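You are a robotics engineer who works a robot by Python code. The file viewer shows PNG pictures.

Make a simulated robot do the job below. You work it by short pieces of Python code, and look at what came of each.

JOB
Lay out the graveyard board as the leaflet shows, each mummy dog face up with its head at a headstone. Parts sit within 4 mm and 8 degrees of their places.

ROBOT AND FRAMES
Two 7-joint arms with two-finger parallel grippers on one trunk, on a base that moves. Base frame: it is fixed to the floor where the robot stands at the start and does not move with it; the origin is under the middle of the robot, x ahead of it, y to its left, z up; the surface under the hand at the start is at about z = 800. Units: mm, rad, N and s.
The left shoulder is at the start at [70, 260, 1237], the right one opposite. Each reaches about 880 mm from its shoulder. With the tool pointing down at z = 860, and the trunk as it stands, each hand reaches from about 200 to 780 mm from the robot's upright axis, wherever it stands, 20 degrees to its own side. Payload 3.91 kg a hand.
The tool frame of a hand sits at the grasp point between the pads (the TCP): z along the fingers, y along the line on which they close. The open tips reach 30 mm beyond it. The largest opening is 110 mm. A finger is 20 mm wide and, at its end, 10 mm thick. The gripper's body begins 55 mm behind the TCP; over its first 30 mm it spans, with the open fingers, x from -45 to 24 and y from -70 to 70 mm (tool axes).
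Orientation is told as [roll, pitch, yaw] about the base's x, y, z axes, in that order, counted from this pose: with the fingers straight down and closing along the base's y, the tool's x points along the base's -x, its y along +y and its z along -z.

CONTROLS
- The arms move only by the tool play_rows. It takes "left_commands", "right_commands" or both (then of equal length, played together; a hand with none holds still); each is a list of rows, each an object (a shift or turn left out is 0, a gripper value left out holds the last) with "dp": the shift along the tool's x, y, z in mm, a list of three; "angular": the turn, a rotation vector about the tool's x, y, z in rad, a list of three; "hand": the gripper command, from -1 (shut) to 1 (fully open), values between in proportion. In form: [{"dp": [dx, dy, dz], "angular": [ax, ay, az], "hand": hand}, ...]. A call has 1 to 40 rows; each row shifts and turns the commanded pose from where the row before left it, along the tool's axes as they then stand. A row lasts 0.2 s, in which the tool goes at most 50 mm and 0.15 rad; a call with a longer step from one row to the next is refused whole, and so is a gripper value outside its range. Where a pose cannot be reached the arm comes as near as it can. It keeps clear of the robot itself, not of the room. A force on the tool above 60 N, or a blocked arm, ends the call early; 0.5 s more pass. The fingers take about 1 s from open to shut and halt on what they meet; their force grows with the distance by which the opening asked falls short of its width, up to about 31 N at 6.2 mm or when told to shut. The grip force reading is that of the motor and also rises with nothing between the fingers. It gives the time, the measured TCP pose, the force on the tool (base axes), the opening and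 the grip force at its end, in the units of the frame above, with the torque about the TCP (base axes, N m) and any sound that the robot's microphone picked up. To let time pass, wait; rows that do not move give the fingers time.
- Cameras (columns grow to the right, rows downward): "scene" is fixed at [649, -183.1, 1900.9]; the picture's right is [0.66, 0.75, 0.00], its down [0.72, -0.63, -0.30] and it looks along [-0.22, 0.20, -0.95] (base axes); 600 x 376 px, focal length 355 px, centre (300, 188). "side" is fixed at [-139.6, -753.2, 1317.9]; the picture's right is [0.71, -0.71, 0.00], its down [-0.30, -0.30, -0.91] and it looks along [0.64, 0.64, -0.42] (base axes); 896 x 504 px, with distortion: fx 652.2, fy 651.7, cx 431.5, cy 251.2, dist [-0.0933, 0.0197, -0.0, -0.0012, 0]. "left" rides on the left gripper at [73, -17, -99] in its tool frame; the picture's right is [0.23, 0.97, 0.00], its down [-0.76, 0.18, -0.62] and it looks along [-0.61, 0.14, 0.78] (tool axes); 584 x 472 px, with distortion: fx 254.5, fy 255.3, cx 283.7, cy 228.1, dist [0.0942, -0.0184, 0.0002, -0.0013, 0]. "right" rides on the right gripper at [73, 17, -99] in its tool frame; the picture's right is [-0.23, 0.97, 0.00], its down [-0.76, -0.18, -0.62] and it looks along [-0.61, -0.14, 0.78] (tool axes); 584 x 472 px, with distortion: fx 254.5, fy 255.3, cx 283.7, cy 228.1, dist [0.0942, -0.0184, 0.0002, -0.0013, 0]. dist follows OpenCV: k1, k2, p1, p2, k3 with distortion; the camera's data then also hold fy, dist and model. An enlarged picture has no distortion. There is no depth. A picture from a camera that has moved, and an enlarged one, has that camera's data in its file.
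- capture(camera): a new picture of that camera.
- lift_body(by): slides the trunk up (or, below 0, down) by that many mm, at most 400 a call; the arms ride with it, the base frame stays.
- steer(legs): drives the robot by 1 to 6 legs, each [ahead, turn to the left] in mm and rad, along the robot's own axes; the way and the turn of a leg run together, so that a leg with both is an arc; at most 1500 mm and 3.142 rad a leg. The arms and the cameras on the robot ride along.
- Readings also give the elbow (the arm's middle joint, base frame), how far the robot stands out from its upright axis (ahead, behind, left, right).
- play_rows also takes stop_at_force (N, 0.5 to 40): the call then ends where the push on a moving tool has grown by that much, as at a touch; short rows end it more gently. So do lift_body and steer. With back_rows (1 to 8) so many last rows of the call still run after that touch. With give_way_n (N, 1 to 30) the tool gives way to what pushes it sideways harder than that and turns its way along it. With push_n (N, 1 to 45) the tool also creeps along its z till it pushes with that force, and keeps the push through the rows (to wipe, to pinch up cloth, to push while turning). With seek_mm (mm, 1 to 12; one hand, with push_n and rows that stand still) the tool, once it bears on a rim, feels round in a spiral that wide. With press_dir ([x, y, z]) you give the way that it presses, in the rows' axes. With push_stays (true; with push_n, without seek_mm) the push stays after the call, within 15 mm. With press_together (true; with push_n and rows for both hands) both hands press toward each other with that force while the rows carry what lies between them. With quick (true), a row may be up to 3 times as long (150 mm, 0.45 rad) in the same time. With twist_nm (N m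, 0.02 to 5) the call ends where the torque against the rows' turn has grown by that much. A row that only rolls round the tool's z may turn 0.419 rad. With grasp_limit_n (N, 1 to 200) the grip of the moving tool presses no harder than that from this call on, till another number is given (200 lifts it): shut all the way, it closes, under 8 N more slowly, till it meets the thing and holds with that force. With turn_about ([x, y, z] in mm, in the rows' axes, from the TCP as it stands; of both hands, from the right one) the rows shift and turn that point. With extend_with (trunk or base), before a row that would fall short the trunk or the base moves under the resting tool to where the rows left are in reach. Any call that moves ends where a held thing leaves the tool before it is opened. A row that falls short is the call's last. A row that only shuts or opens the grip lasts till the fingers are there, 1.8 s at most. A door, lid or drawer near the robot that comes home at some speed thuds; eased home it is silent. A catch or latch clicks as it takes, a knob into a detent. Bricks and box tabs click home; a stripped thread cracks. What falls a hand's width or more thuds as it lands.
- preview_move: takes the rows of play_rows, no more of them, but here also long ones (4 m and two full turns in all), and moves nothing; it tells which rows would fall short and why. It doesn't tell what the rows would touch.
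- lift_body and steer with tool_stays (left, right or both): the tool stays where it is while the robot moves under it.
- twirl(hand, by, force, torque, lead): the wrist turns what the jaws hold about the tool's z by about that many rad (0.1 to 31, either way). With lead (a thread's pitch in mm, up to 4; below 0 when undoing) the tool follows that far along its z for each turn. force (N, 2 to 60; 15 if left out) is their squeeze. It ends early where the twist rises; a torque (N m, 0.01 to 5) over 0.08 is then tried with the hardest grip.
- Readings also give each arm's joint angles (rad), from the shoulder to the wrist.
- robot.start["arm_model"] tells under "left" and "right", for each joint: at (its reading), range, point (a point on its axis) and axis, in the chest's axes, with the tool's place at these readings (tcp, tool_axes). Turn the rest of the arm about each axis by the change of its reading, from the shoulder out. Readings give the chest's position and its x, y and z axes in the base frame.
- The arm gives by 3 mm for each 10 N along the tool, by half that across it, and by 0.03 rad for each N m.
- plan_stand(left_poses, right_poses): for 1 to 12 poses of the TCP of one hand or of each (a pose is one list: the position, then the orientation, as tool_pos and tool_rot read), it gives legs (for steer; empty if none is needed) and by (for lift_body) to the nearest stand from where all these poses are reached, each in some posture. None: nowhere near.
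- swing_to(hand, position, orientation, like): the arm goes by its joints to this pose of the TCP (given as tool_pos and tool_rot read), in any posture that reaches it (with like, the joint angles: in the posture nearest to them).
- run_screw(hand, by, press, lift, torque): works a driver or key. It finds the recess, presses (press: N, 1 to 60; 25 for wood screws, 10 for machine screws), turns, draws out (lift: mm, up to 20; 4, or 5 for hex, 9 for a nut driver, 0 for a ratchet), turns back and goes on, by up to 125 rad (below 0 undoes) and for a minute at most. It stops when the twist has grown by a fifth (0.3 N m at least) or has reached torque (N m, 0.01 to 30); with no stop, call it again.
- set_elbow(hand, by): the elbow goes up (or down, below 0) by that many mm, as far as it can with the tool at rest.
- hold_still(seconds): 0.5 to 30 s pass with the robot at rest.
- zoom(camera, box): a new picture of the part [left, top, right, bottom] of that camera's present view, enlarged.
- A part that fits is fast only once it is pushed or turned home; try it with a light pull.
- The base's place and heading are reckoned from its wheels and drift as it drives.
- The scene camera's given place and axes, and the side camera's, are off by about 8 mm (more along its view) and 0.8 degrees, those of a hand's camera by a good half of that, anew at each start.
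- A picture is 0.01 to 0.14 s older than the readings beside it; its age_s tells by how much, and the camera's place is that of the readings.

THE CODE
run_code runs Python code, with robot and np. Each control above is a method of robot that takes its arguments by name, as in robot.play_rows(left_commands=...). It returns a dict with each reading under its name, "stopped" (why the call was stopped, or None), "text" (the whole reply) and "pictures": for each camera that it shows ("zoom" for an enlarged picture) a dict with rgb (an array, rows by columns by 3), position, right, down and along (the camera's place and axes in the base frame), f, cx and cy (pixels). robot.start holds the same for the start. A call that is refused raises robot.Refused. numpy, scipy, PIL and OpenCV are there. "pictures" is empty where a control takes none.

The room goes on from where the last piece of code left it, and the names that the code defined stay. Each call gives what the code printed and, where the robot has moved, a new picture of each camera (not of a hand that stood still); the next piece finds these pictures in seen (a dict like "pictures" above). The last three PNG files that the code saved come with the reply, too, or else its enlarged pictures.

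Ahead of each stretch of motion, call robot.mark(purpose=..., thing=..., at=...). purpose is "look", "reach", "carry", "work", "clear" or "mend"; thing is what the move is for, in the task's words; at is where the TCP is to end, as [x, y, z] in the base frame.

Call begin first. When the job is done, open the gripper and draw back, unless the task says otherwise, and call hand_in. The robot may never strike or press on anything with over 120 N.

Request:
begin()

```text
The code runs in /workdir/runs/start0.
time_s: 0.0
left_tool_pos: [422.8, 315.4, 1024.7]
left_tool_rot: [-0.002, -0.003, -0.005]
left_force: [-0.2, -0.1, -0.1]
left_ft_torque: [-0.02, -0.03, 0.0]
left_grip_width: 110.1
left_grasp_force: 0.0
left_joint angles: [2.314, -0.291, 2.525, 2.25, 0.641, 0.197, 3.009]
left_elbow: [358.3, 166.4, 1468.8]
right_tool_pos: [373.8, -100.9, 1140.5]
right_tool_rot: [-0.001, -0.001, 0.0]
right_force: [0.1, -0.4, -0.1]
right_ft_torque: [-0.01, -0.01, -0.03]
right_grip_width: 110.2
right_grasp_force: 0.0
right_joint angles: [2.039, 0.3, -1.471, 2.248, -1.459, 0.496, -2.714]
right_elbow: [398.7, -343.3, 1407.1]
trunk travel left (down, up): [-747.0, 193.0]
robot x, y, heading: [1.9, -2.6, 0.001]
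stands out: [479.0, 284.0, 386.0, 411.0]
chest position: [-1.0, 0.6, 1237.1]
chest axes: [[1.0, 0.0, -0.0002], [0.0, 1.0, 0.0], [0.0002, 0.0, 1.0]]
at 0 s; pictures: scene, right, left, side
```

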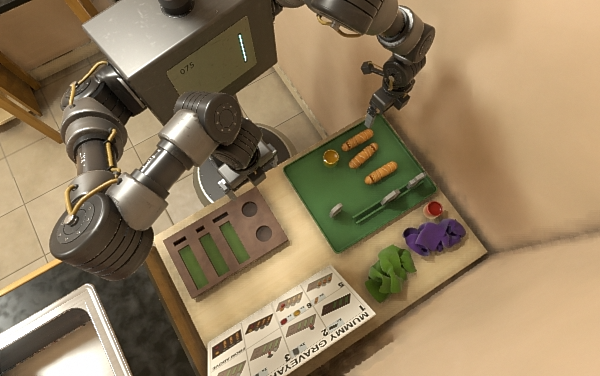

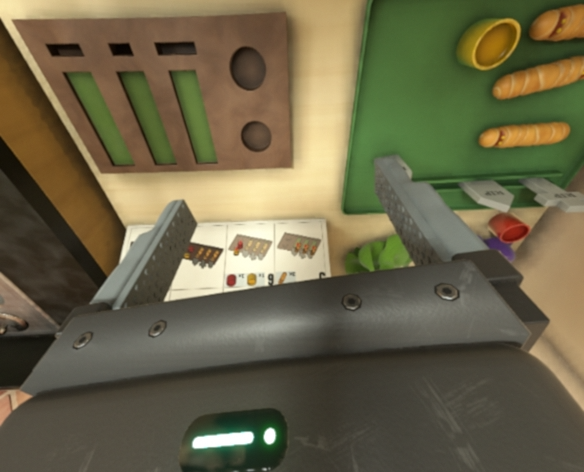

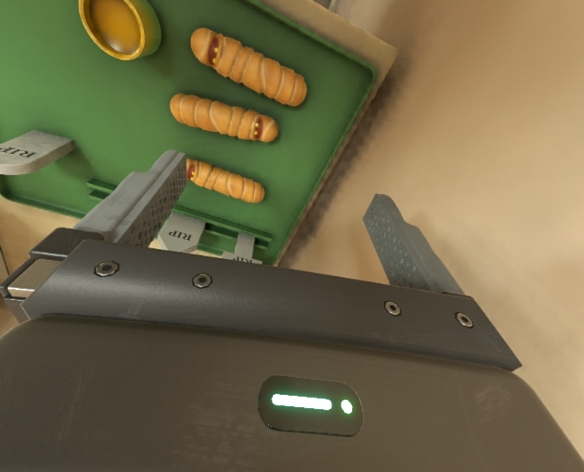

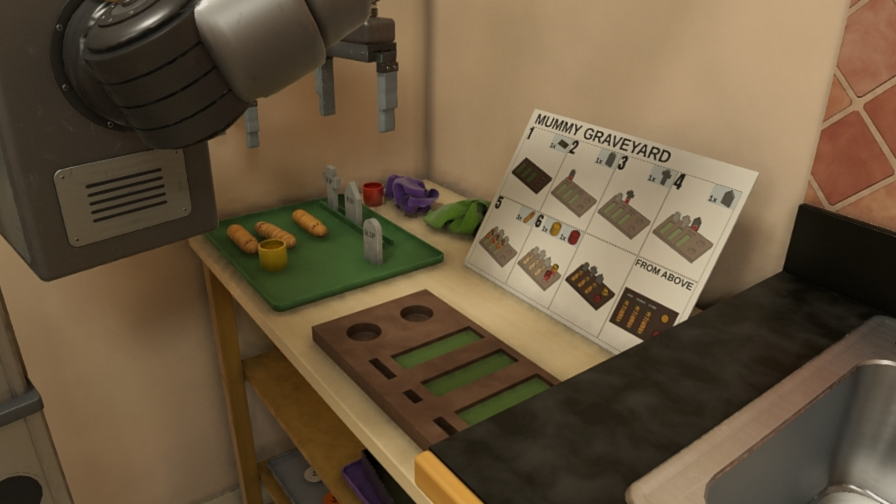

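```python
from PIL import Image
import cv2
def sv(p,name,scale=1):
    im=Image.fromarray(np.asarray(p['rgb']).astype(np.uint8))
    if scale!=1: im=im.resize((int(im.width*scale),int(im.height*scale)),Image.LANCZOS)
    im.save(name)
r=robot.zoom(camera='side',box=[455,95,775,365])
print(r['text']); p=r['pictures']['zoom']; print({k:(v if k!='rgb' else v.shape) for k,v in p.items()})
sv(p,'a.png')
r=robot.zoom(camera='scene',box=[195,255,385,376]); sv(r['pictures']['zoom'],'b.png')
print(robot.start.keys())
print(robot.start['arm_model'])
```

```text
1.81 times; it has an f, cx and cy of its own
{'position': array([-139.6, -753.2, 1317.9]), 'right': array([ 0.7067, -0.7075,  0.    ]), 'down': array([-0.299 , -0.2987, -0.9063]), 'along': array([ 0.6412,  0.6405, -0.4226]), 'f': 1182.3, 'cx': 104.6, 'cy': 292.7, 'age_s': 0.052, 'rgb': (506, 896, 3)}
dict_keys(['stopped', 'text', 'time_s', 'left_tool_pos', 'left_tool_rot', 'left_force', 'left_ft_torque', 'left_grip_width', 'left_grasp_force', 'left_joint angles', 'left_elbow', 'right_tool_pos', 'right_tool_rot', 'right_force', 'right_ft_torque', 'right_grip_width', 'right_grasp_force', 'right_joint angles', 'right_elbow', 'trunk travel left (down, up)', 'robot x, y, heading', 'stands out', 'chest position', 'chest axes', 'pictures', 'arm_model'])
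{'left': {'at': [2.31518, -0.29095, 2.52549, 2.25025, 0.64088, 0.19775, 3.00947], 'range': [[-1.15192, 2.96706], [-0.40143, 2.56563], [-2.56563, 2.56563], [0.03491, 2.51327], [-1.46608, 1.46608], [-2.00713, 2.00713], [-3.00197, 3.00197]], 'point': [[69.8, 187.8, 0.1], [69.8, 260.1, 0.1], [149.8, 227.6, 73.8], [357.3, 168.8, 230.6], [406.5, 314.4, 54.0], [421.8, 316.2, -22.0], [421.9, 316.0, -77.0]], 'axis': [[0.0, -1.0, 0.0], [-0.6776, 0.0, 0.7354], [-0.7046, 0.2868, -0.6491], [-0.2194, 0.7818, 0.5836], [-0.9722, -0.1248, -0.1983], [-0.1268, 0.9919, -0.003], [-0.0022, 0.0027, 1.0]], 'slides': [False, False, False, False, False, False, False], 'tcp': [422.2, 315.6, -212.0], 'tool_axes': [[-1.0, 0.005, -0.0023], [0.005, 1.0, -0.0027], [0.0022, -0.0027, -1.0]]}, 'right': {'at': [2.03889, 0.30037, -1.47044, 2.24798, -1.45997, 0.49498, -2.71399], 'range': [[-1.15192, 2.96706], [-0.40143, 2.56563], [-2.56563, 2.56563], [0.03491, 2.51327], [-1.46608, 1.46608], [-2.00713, 2.00713], [-3.00197, 3.00197]], 'point': [[69.8, -187.8, 0.1], [69.8, -260.2, 0.1], [166.6, -293.7, 49.0], [399.1, -342.7, 170.1], [339.3, -116.4, 162.4], [372.8, -101.1, 94.2], [372.8, -101.1, 39.2]], 'axis': [[0.0, -1.0, 0.0], [0.4514, 0.0, -0.8923], [0.8524, -0.2959, 0.4312], [-0.4755, -0.0956, 0.8745], [0.8006, 0.3649, 0.4753], [-0.4149, 0.9099, 0.0004], [0.0001, 0.0004, -1.0]], 'slides': [False, False, False, False, False, False, False], 'tcp': [372.8, -101.0, -95.8], 'tool_axes': [[-1.0, -0.0003, -0.0001], [-0.0003, 1.0, 0.0004], [0.0001, 0.0004, -1.0]]}}
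at 0 s; pictures: a.png, b.png
```

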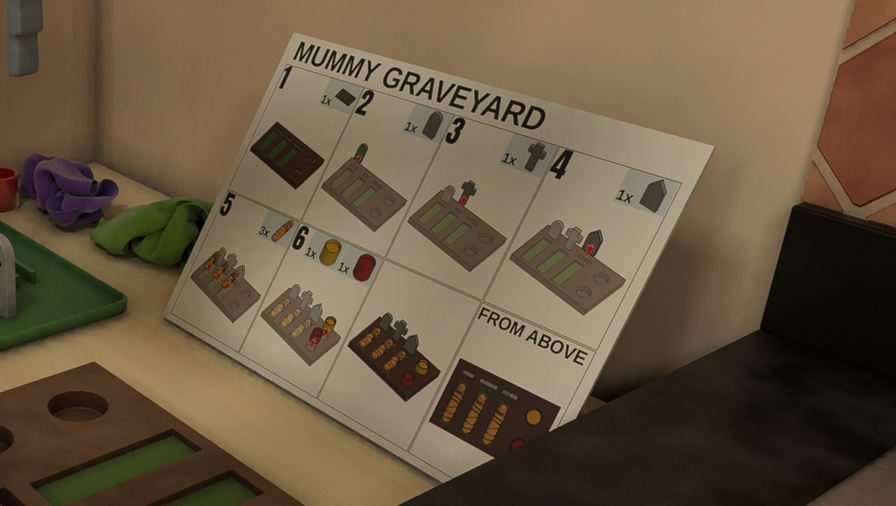

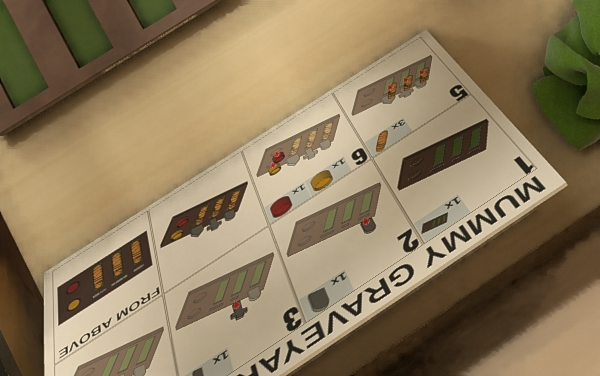

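```python
def zm(cam,box,name,scale=1):
    r=robot.zoom(camera=cam,box=box); p=r['pictures']['zoom']; sv(p,name,scale); print(name,r['text'],p['rgb'].shape); return p
p=zm('side',[595,265,705,345],'a.png',1.5)
p=zm('side',[545,240,655,320],'b.png',1.5)
p=zm('side',[470,205,590,295],'c.png',1.5)
```

```text
a.png 6.18 times; it has an f, cx and cy of its own (506, 896, 3)
b.png 6.24 times; it has an f, cx and cy of its own (506, 896, 3)
c.png 5.57 times; it has an f, cx and cy of its own (506, 896, 3)
at 0 s; pictures: a.png, b.png, c.png
```

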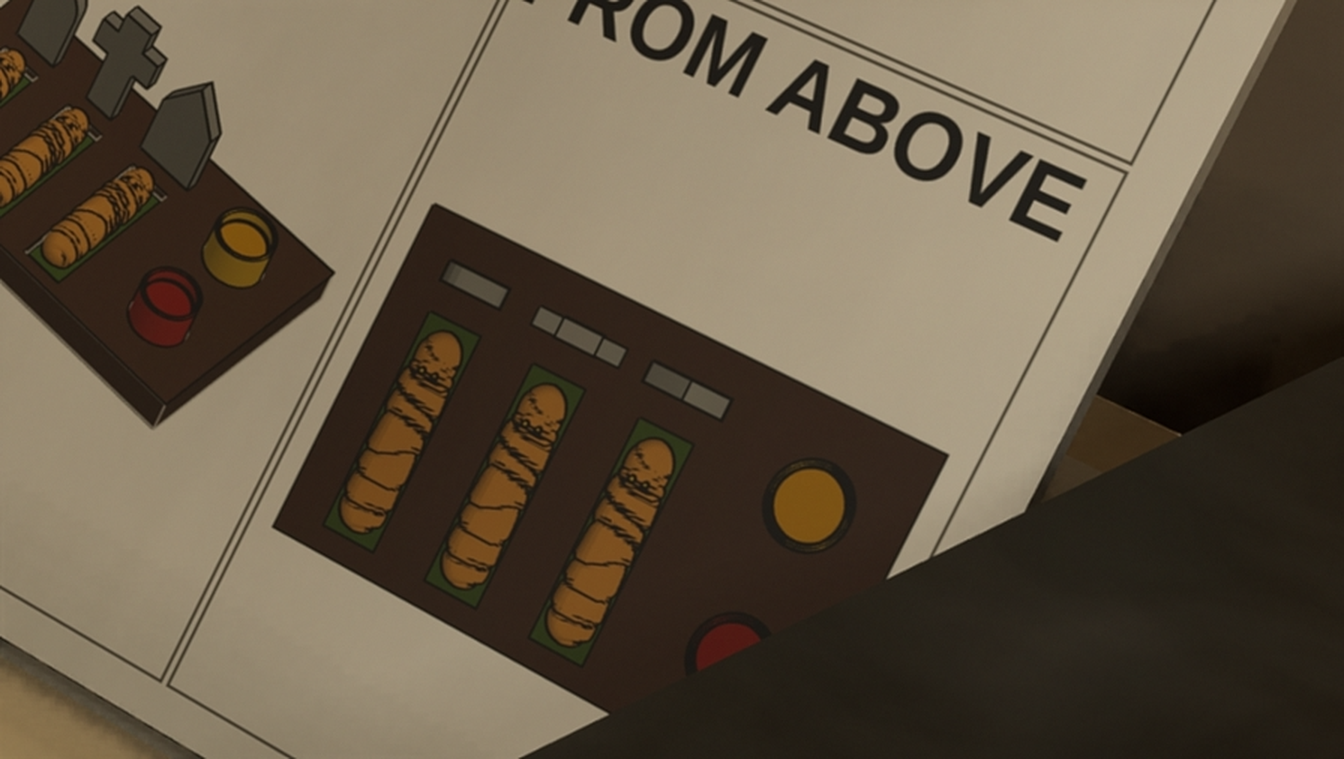

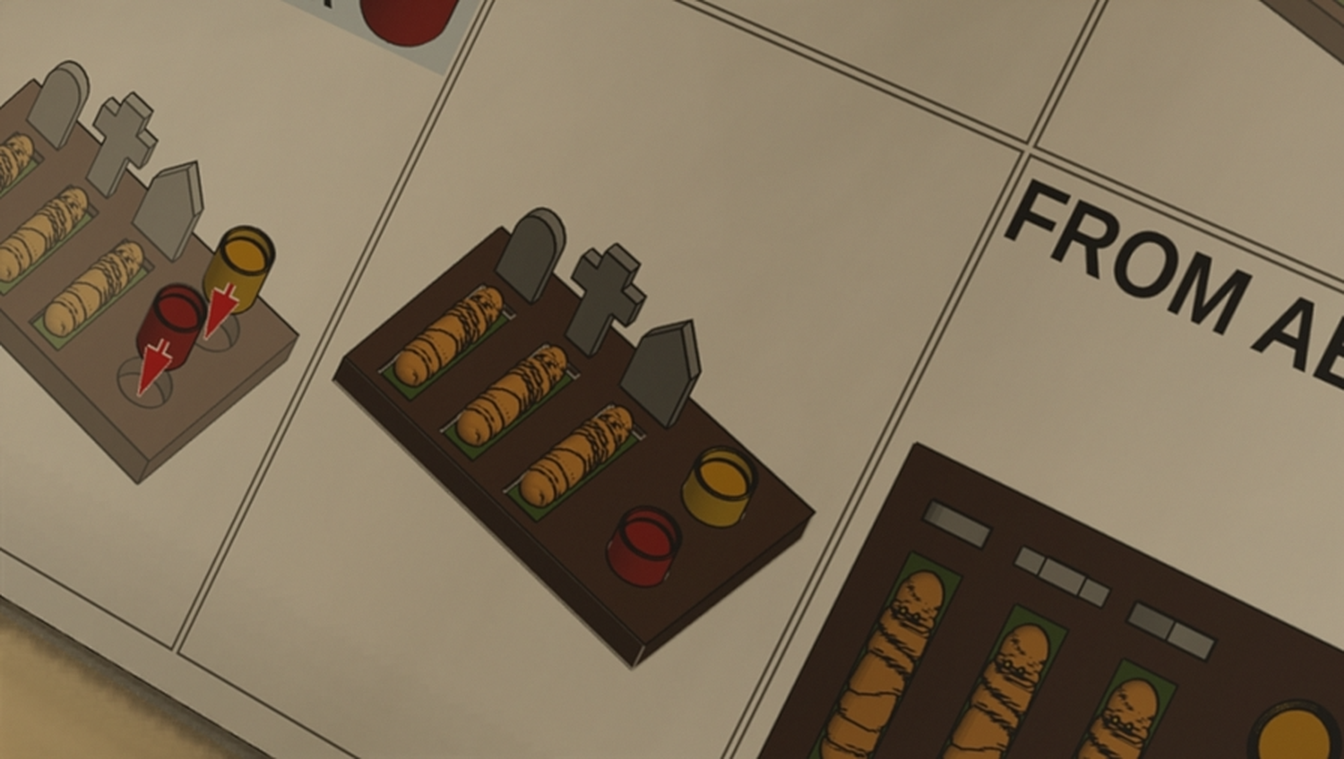

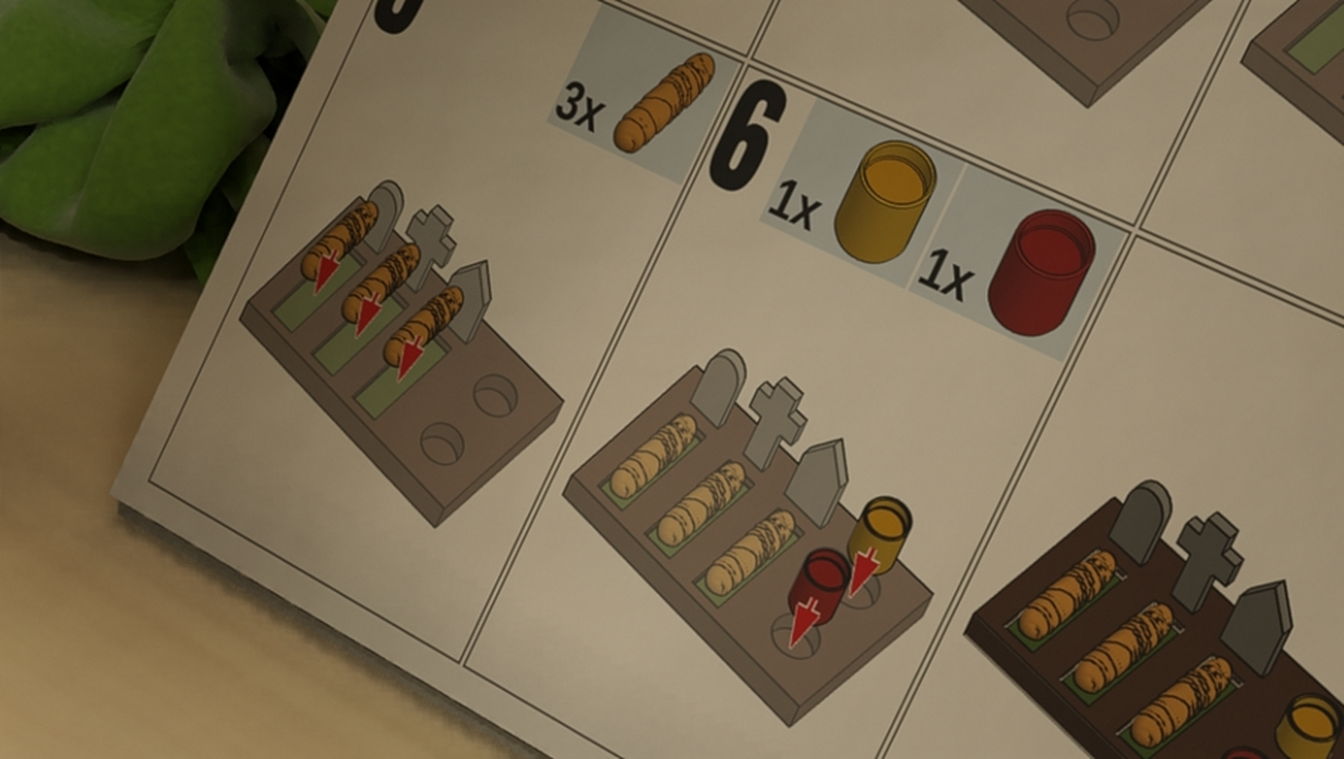

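```python
p=zm('side',[500,130,630,225],'a.png',1.5)
p=zm('side',[590,165,740,275],'b.png',1.5)
p=zm('side',[215,150,445,310],'c.png',1.5)
```

```text
a.png 5.24 times; it has an f, cx and cy of its own (506, 896, 3)
b.png 4.49 times; it has an f, cx and cy of its own (506, 896, 3)
c.png 3.12 times; it has an f, cx and cy of its own (506, 896, 3)
at 0 s; pictures: a.png, b.png, c.png
```

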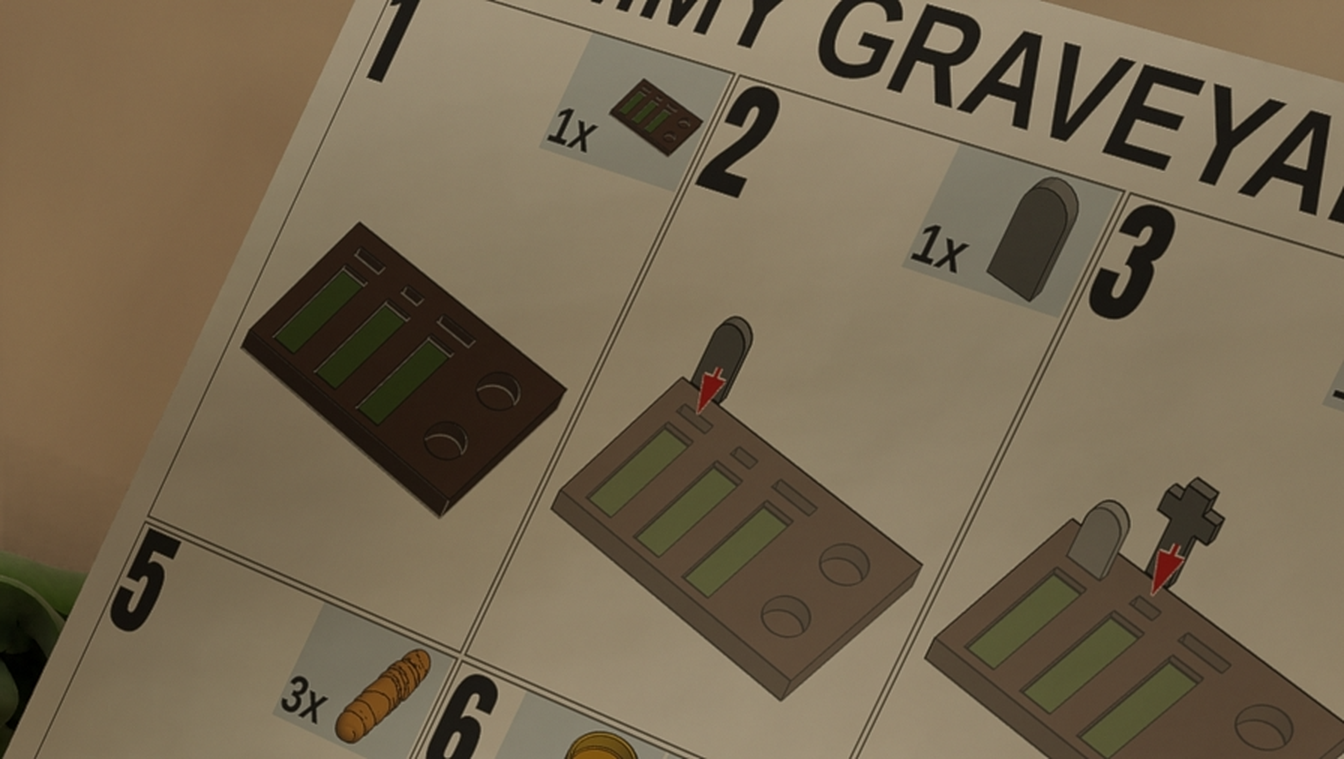

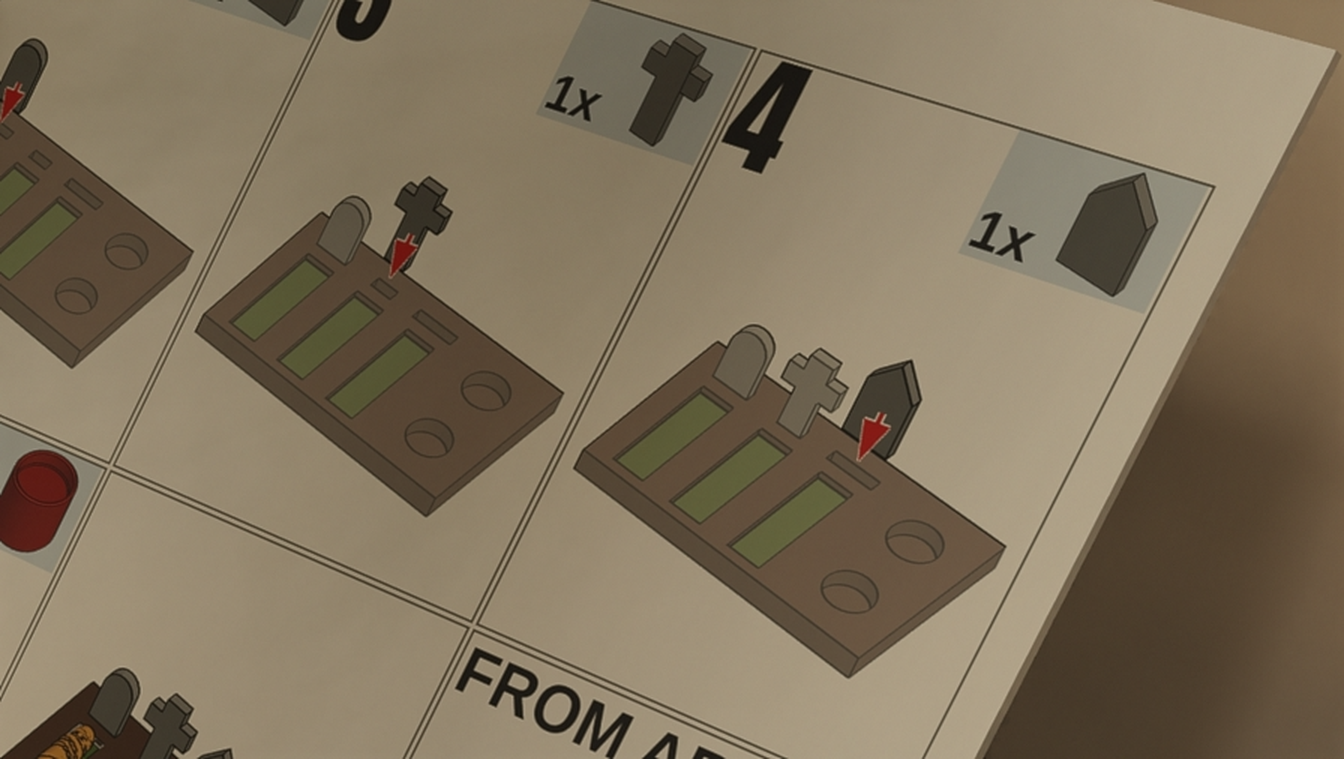

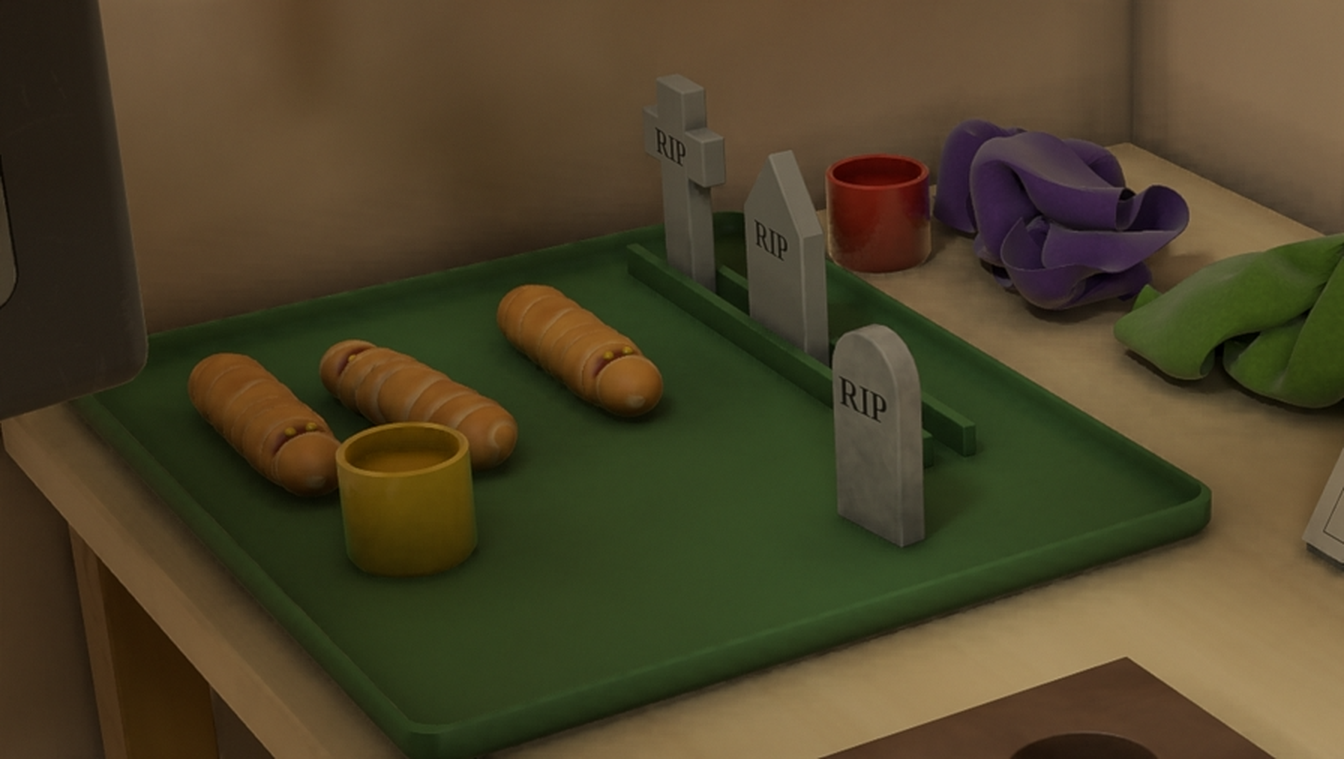

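```python
Z={}
Z['sc_tray']=zm('scene',[275,105,475,260],'a.png',2)
Z['sc_board']=zm('scene',[150,180,300,305],'b.png',2)
Z['sc_st']=zm('scene',[320,160,450,230],'c.png',2)
```

```text
a.png 2.43 times; it has an f, cx and cy of its own (376, 600, 3)
b.png 3.01 times; it has an f, cx and cy of its own (376, 600, 3)
c.png 4.61 times; it has an f, cx and cy of its own (376, 600, 3)
at 0 s; pictures: a.png, b.png, c.png
```

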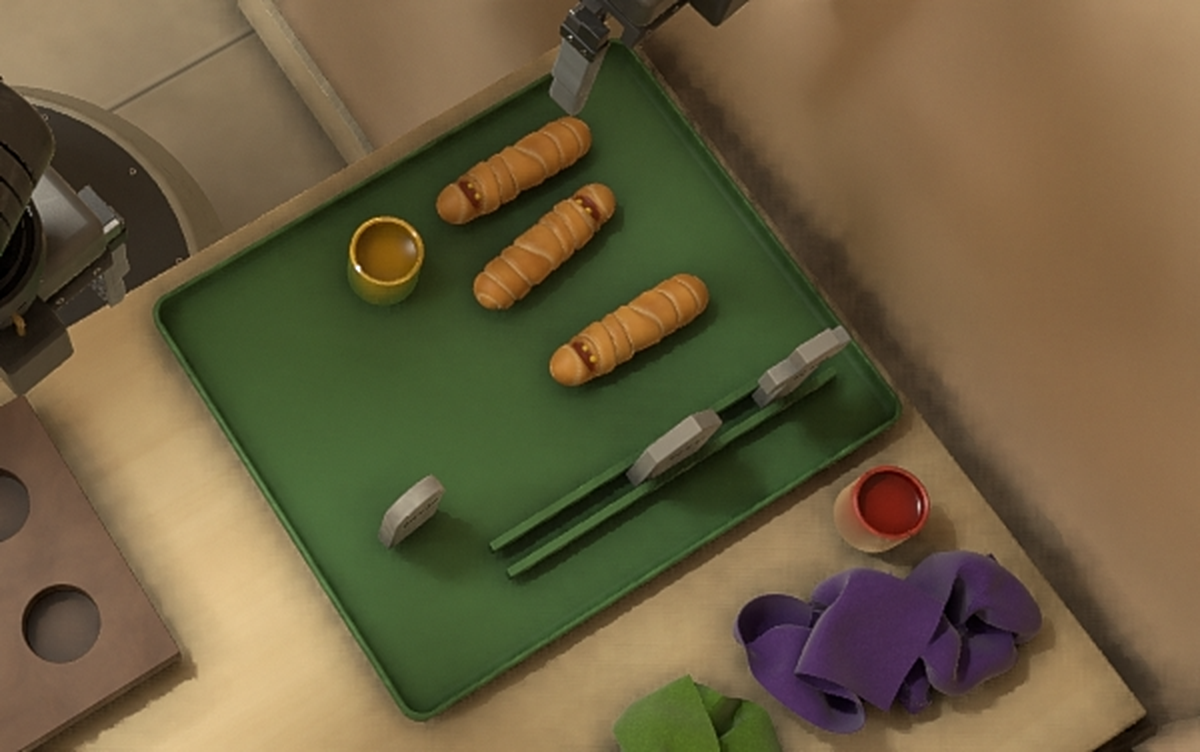

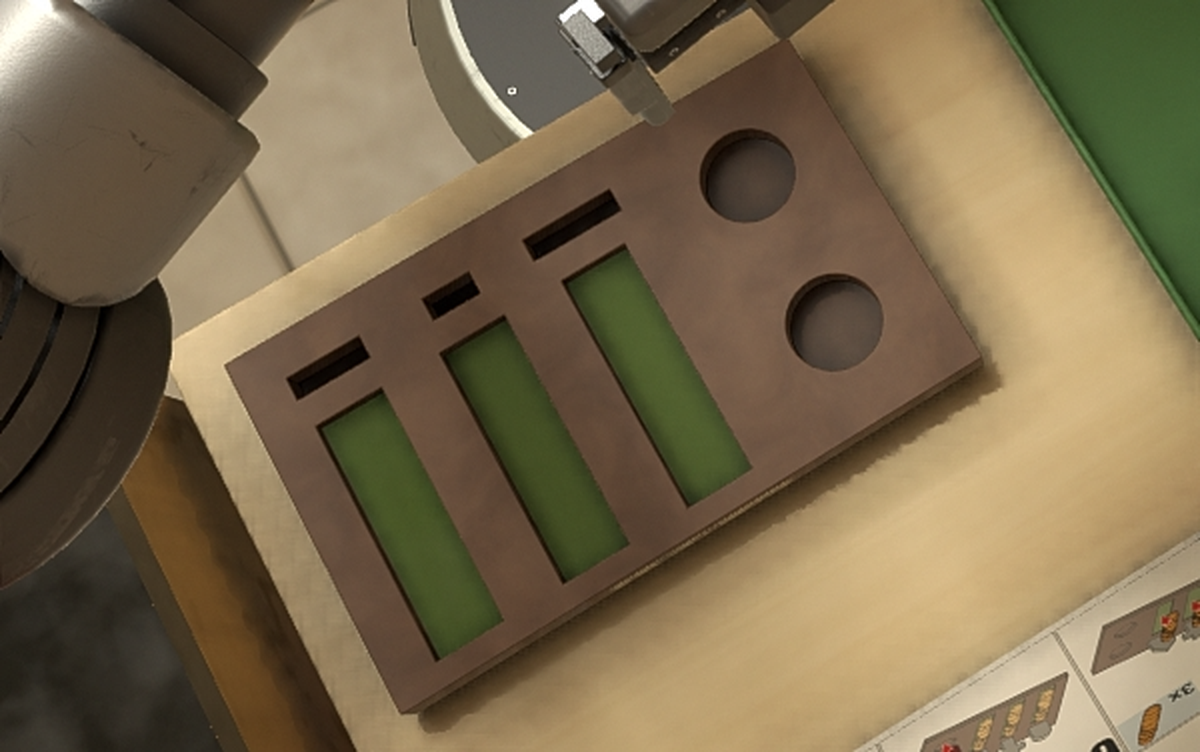

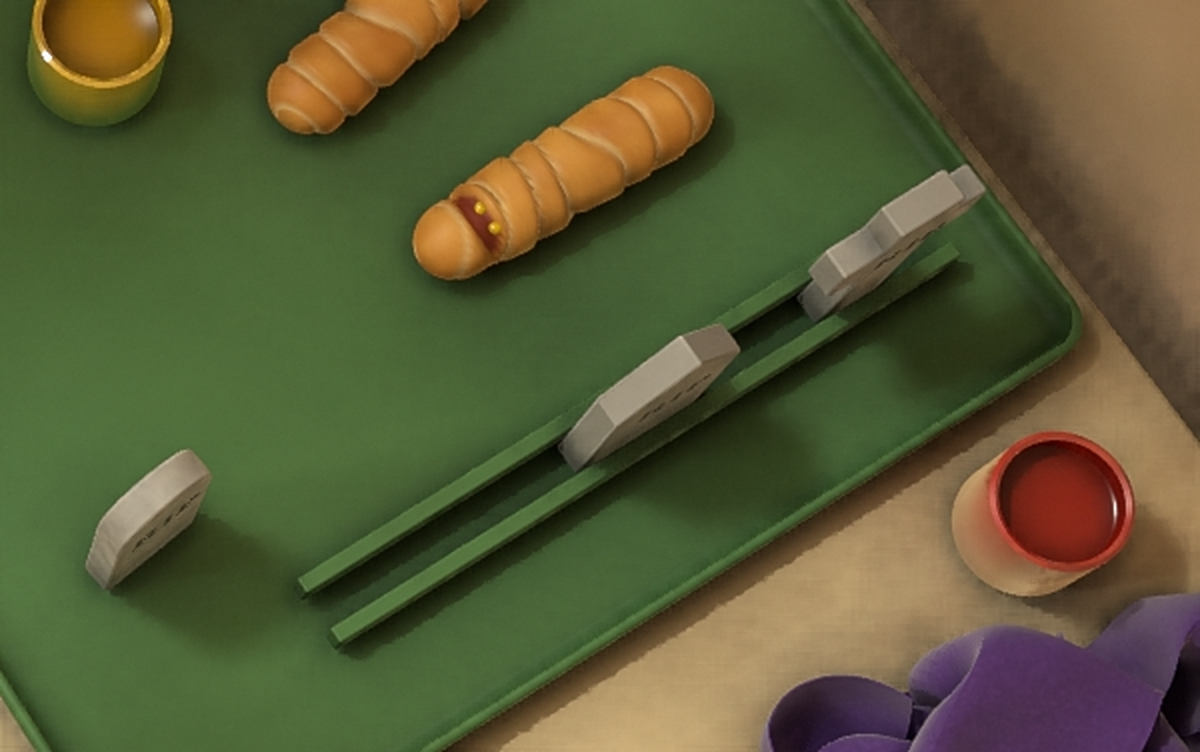

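```python
Z['r_board']=zm('right',[0,0,310,190],'a.png',2)
Z['r_tray']=zm('right',[330,0,584,270],'b.png',2)
Z['l_tray']=zm('left',[0,0,400,270],'c.png',2)
for k in ['r_board','l_tray']:
    print({a:b for a,b in Z[k].items() if a!='rgb'})
for k,p in robot.start['pictures'].items():
    print(k,{a:b for a,b in p.items() if a!='rgb'})
```

```text
a.png 2.03 times; it has an f, cx and cy of its own (475, 584, 3)
b.png 1.85 times; it has an f, cx and cy of its own (475, 584, 3)
c.png 1.55 times; it has an f, cx and cy of its own (475, 584, 3)
{'position': array([ 299.8,  -84.5, 1239.6]), 'right': array([ 0.2272,  0.9738, -0.    ]), 'down': array([ 0.7618, -0.1776,  0.6229]), 'along': array([ 0.6066, -0.1416, -0.7823]), 'f': 516.1, 'cx': 530.6, 'cy': 468.0, 'age_s': 0.035}
{'position': array([ 347.6,  298.8, 1123.9]), 'right': array([-0.2222,  0.975 , -0.003 ]), 'down': array([0.7612, 0.1754, 0.6243]), 'along': array([ 0.6093,  0.1364, -0.7812]), 'f': 395.5, 'cx': 406.5, 'cy': 358.6, 'age_s': 0.033}
scene {'position': array([ 649. , -183.1, 1900.9]), 'right': array([0.6565, 0.7543, 0.    ]), 'down': array([ 0.7201, -0.6267, -0.2977]), 'along': array([-0.2246,  0.1954, -0.9547]), 'f': 354.8, 'cx': 300.0, 'cy': 188.0, 'age_s': 0.048}
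right {'position': array([ 299.8,  -84.5, 1239.6]), 'right': array([ 0.2272,  0.9738, -0.    ]), 'down': array([ 0.7618, -0.1776,  0.6229]), 'along': array([ 0.6066, -0.1416, -0.7823]), 'f': 254.5, 'cx': 283.7, 'cy': 228.1, 'fy': 255.3, 'dist': array([ 0.0942, -0.0184,  0.0002, -0.0013,  0.    ]), 'model': 'radial', 'age_s': 0.035}
left {'position': array([ 347.6,  298.8, 1123.9]), 'right': array([-0.2222,  0.975 , -0.003 ]), 'down': array([0.7612, 0.1754, 0.6243]), 'along': array([ 0.6093,  0.1364, -0.7812]), 'f': 254.5, 'cx': 283.7, 'cy': 228.1, 'fy': 255.3, 'dist': array([ 0.0942, -0.0184,  0.0002, -0.0013,  0.    ]), 'model': 'radial', 'age_s': 0.033}
side {'position': array([-139.6, -753.2, 1317.9]), 'right': array([ 0.7067, -0.7075,  0.    ]), 'down': array([-0.299 , -0.2987, -0.9063]), 'along': array([ 0.6412,  0.6405, -0.4226]), 'f': 652.2, 'cx': 431.5, 'cy': 251.2, 'fy': 651.7, 'dist': array([-0.0933,  0.0197, -0.    , -0.0012,  0.    ]), 'model': 'radial', 'age_s': 0.052}
at 0 s; pictures: a.png, b.png, c.png
```

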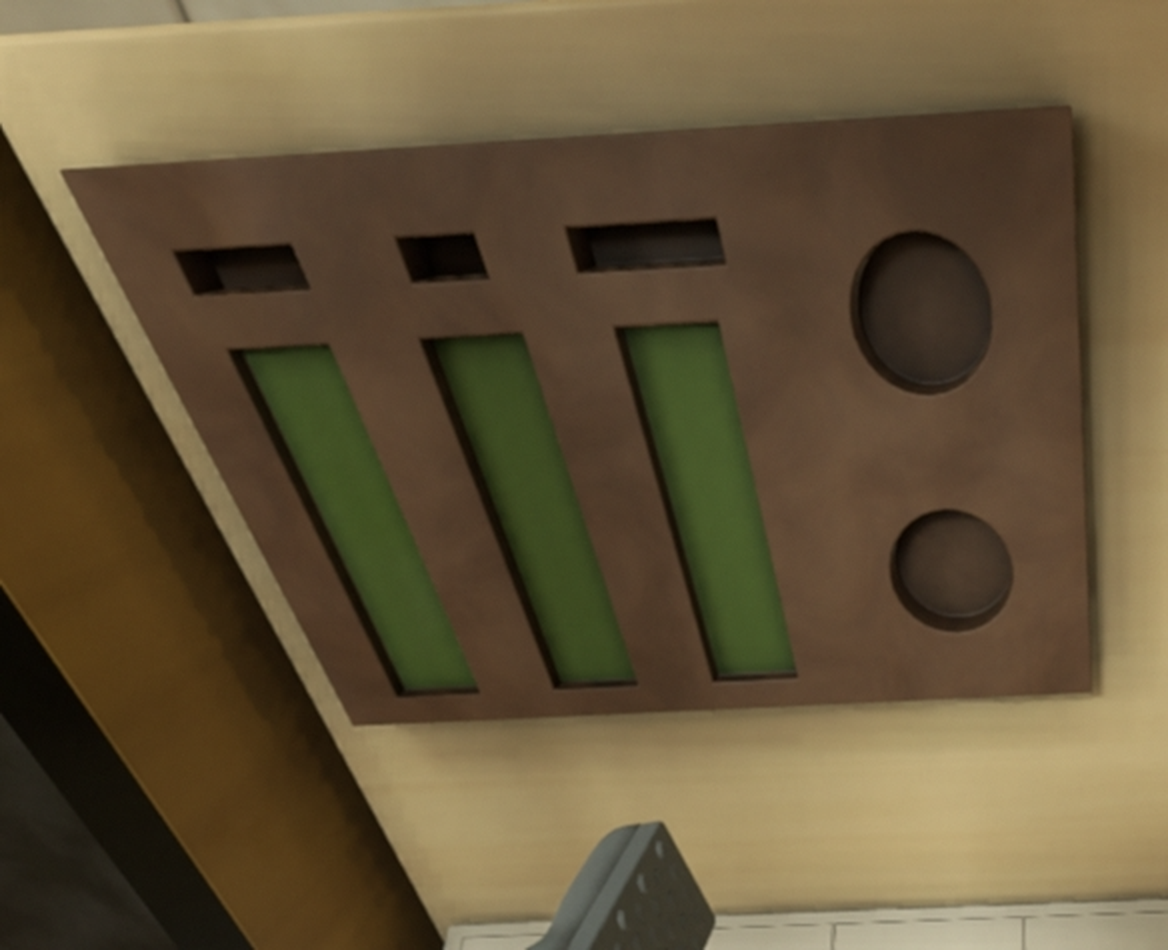

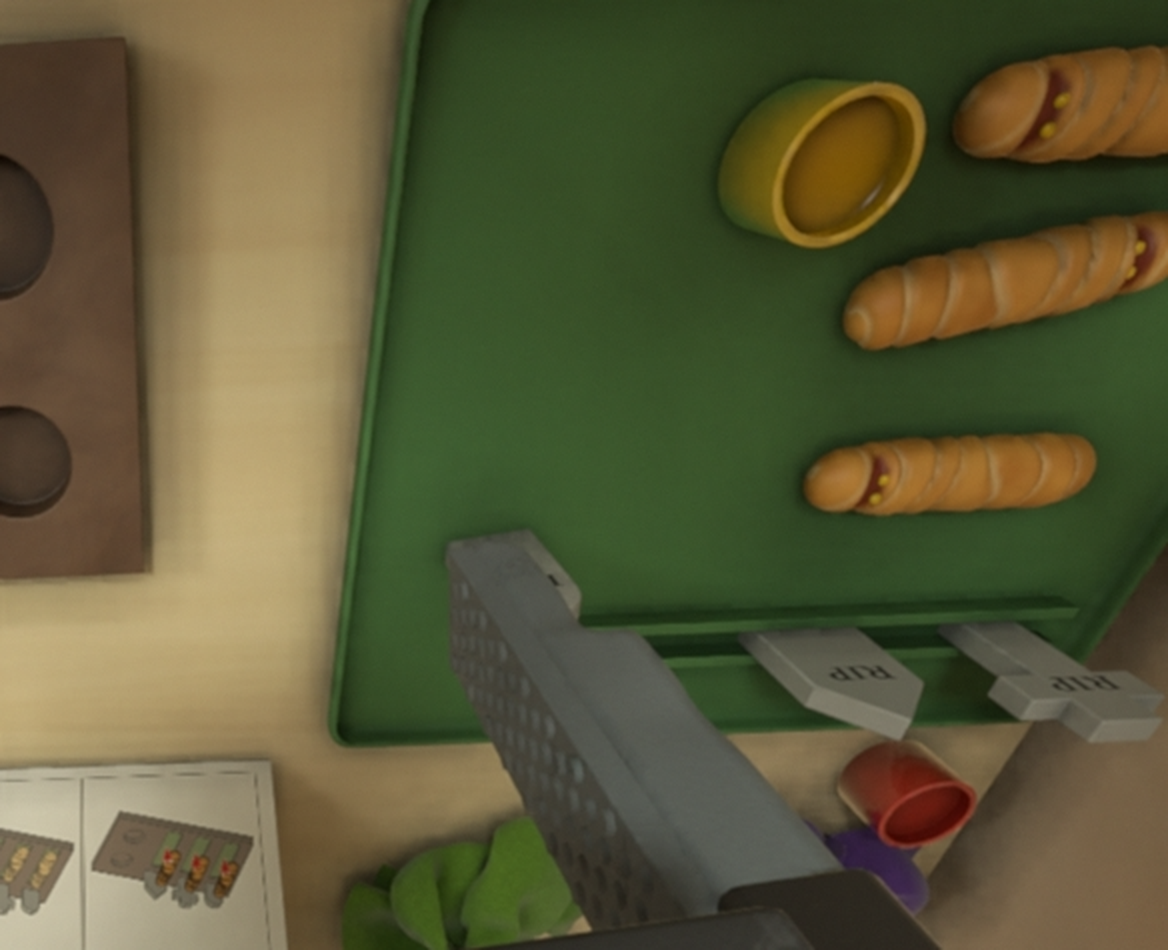

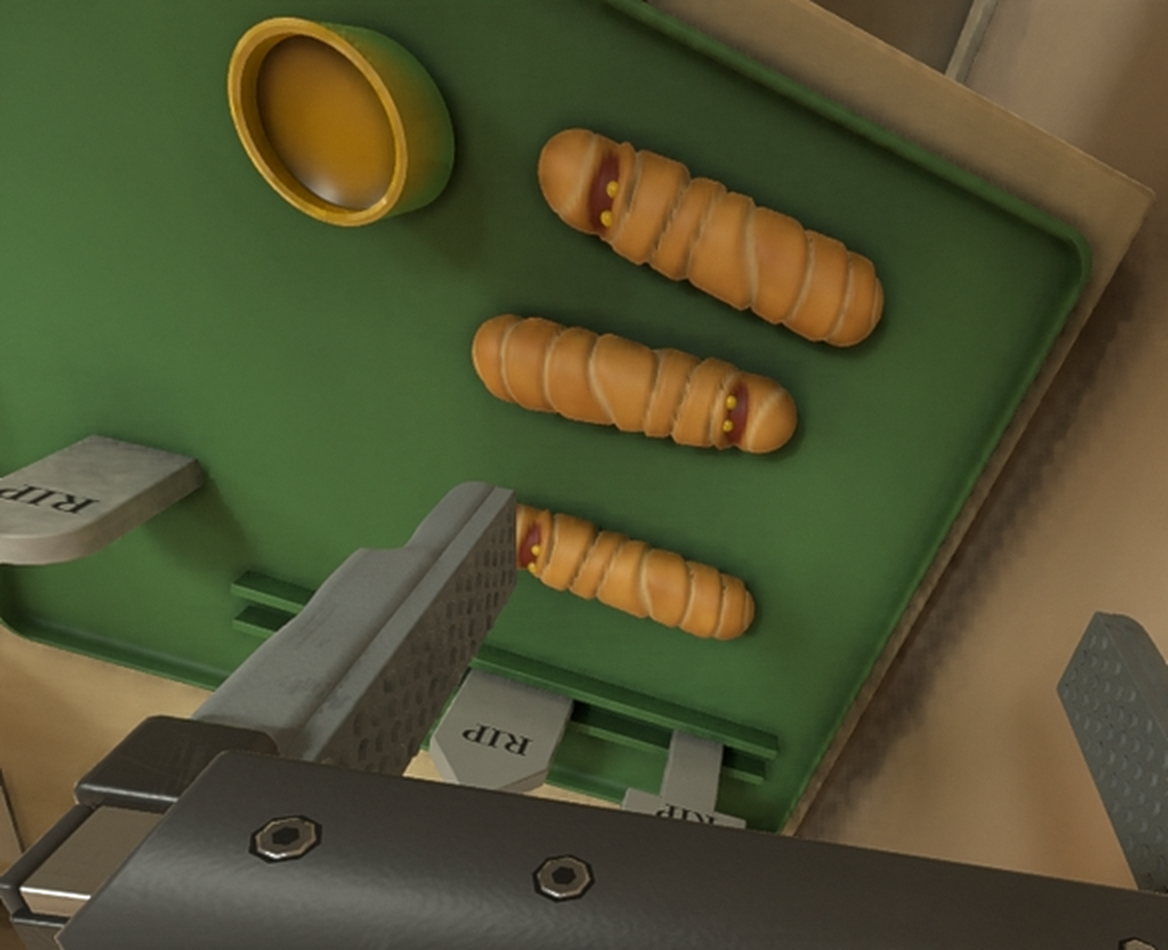

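```python
from scipy.spatial.transform import Rotation as Rot
from scipy.optimize import least_squares
np.set_printoptions(precision=2,suppress=True,linewidth=160)
def camR(p):
    M=np.array([p['right'],p['down'],p['along']],float).T
    u,s,vt=np.linalg.svd(M); return u@vt
def nrm(p,u,v):
    if 'dist' in p and p['dist'] is not None:
        K=np.array([[p['f'],0,p['cx']],[0,p.get('fy',p['f']),p['cy']],[0,0,1]])
        q=cv2.undistortPoints(np.array([[[u,v]]],float),K,np.array(p['dist'],float))[0,0]
        return np.array([q[0],q[1],1])
    return np.array([(u-p['cx'])/p['f'],(v-p['cy'])/p['f'],1])
def ray0(p,u,v):
    d=camR(p)@nrm(p,u,v); return np.array(p['position'],float),d/np.linalg.norm(d)
def onz0(p,u,v,z):
    o,d=ray0(p,u,v); return o+d*(z-o[2])/d[2]
def tri(rays):
    A=np.zeros((3,3));b=np.zeros(3)
    for o,d in rays:
        M=np.eye(3)-np.outer(d,d);A+=M;b+=M@o
    x=np.linalg.solve(A,b)
    return x,[round(float(np.linalg.norm(np.cross(x-o,d))),1) for o,d in rays]
for nm,a,b in [('c1',(225,366),(62,171)),('c2',(787,39),(1071,106)),('c3',(981,357),(1091,692)),('c4',(402,712),(353,724))]:
    print(nm,tri([ray0(Z['sc_board'],a[0]/2,a[1]/2),ray0(Z['r_board'],b[0]/2,b[1]/2)]))
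for nm,a,z in [('round',(410,512),800),('point',(660,465),800),('cross',(775,390),800),('red',(890,502),840),('yel',(387,250),840),('dA',(515,170),815),('dB',(545,246),815),('dC',(630,330),815),('tabcorner',(1145,715),800),('traycorner',(620,40),805),('traycorner',(900,410),805),('traycorner',(420,720),805),('traycorner',(155,305),805)]:
    print(nm,onz0(Z['sc_tray'],a[0]/2,a[1]/2,z))
Z['sd_board']=zm('side',[305,280,565,455],'a.png',1.5)
Z['sd_tray']=zm('side',[215,150,445,310],'c.png',1.5)
Z['sd_hands']=zm('side',[225,10,425,160],'b.png',1.5)
```

```text
c1 (array([ 248.02, -387.51,  838.92]), [6.1, 6.1])
c2 (array([301.  , -73.55, 834.43]), [8.0, 8.0])
c3 (array([ 494.  , -106.68,  828.43]), [9.8, 9.8])
c4 (array([ 437.4 , -422.77,  832.43]), [9.1, 9.1])
round [521.77  78.96 800.  ]
point [607.01 225.62 800.  ]
cross [620.86 321.   800.  ]
red [721.46 303.5  840.  ]
yel [385.1  179.28 840.  ]
dA [393.02 294.64 815.  ]
dB [447.27 270.87 815.  ]
dC [528.26 271.55 815.  ]
tabcorner [924.86 340.72 800.  ]
traycorner [366.53 425.89 805.  ]
traycorner [685.34 371.35 805.  ]
traycorner [625.47  -8.98 805.  ]
traycorner [302.64  45.22 805.  ]
a.png 2.84 times; it has an f, cx and cy of its own (506, 896, 3)
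c.png 3.12 times; it has an f, cx and cy of its own (506, 896, 3)
b.png 3.26 times; it has an f, cx and cy of its own (506, 896, 3)
at 0 s; pictures: a.png, c.png, b.png
```

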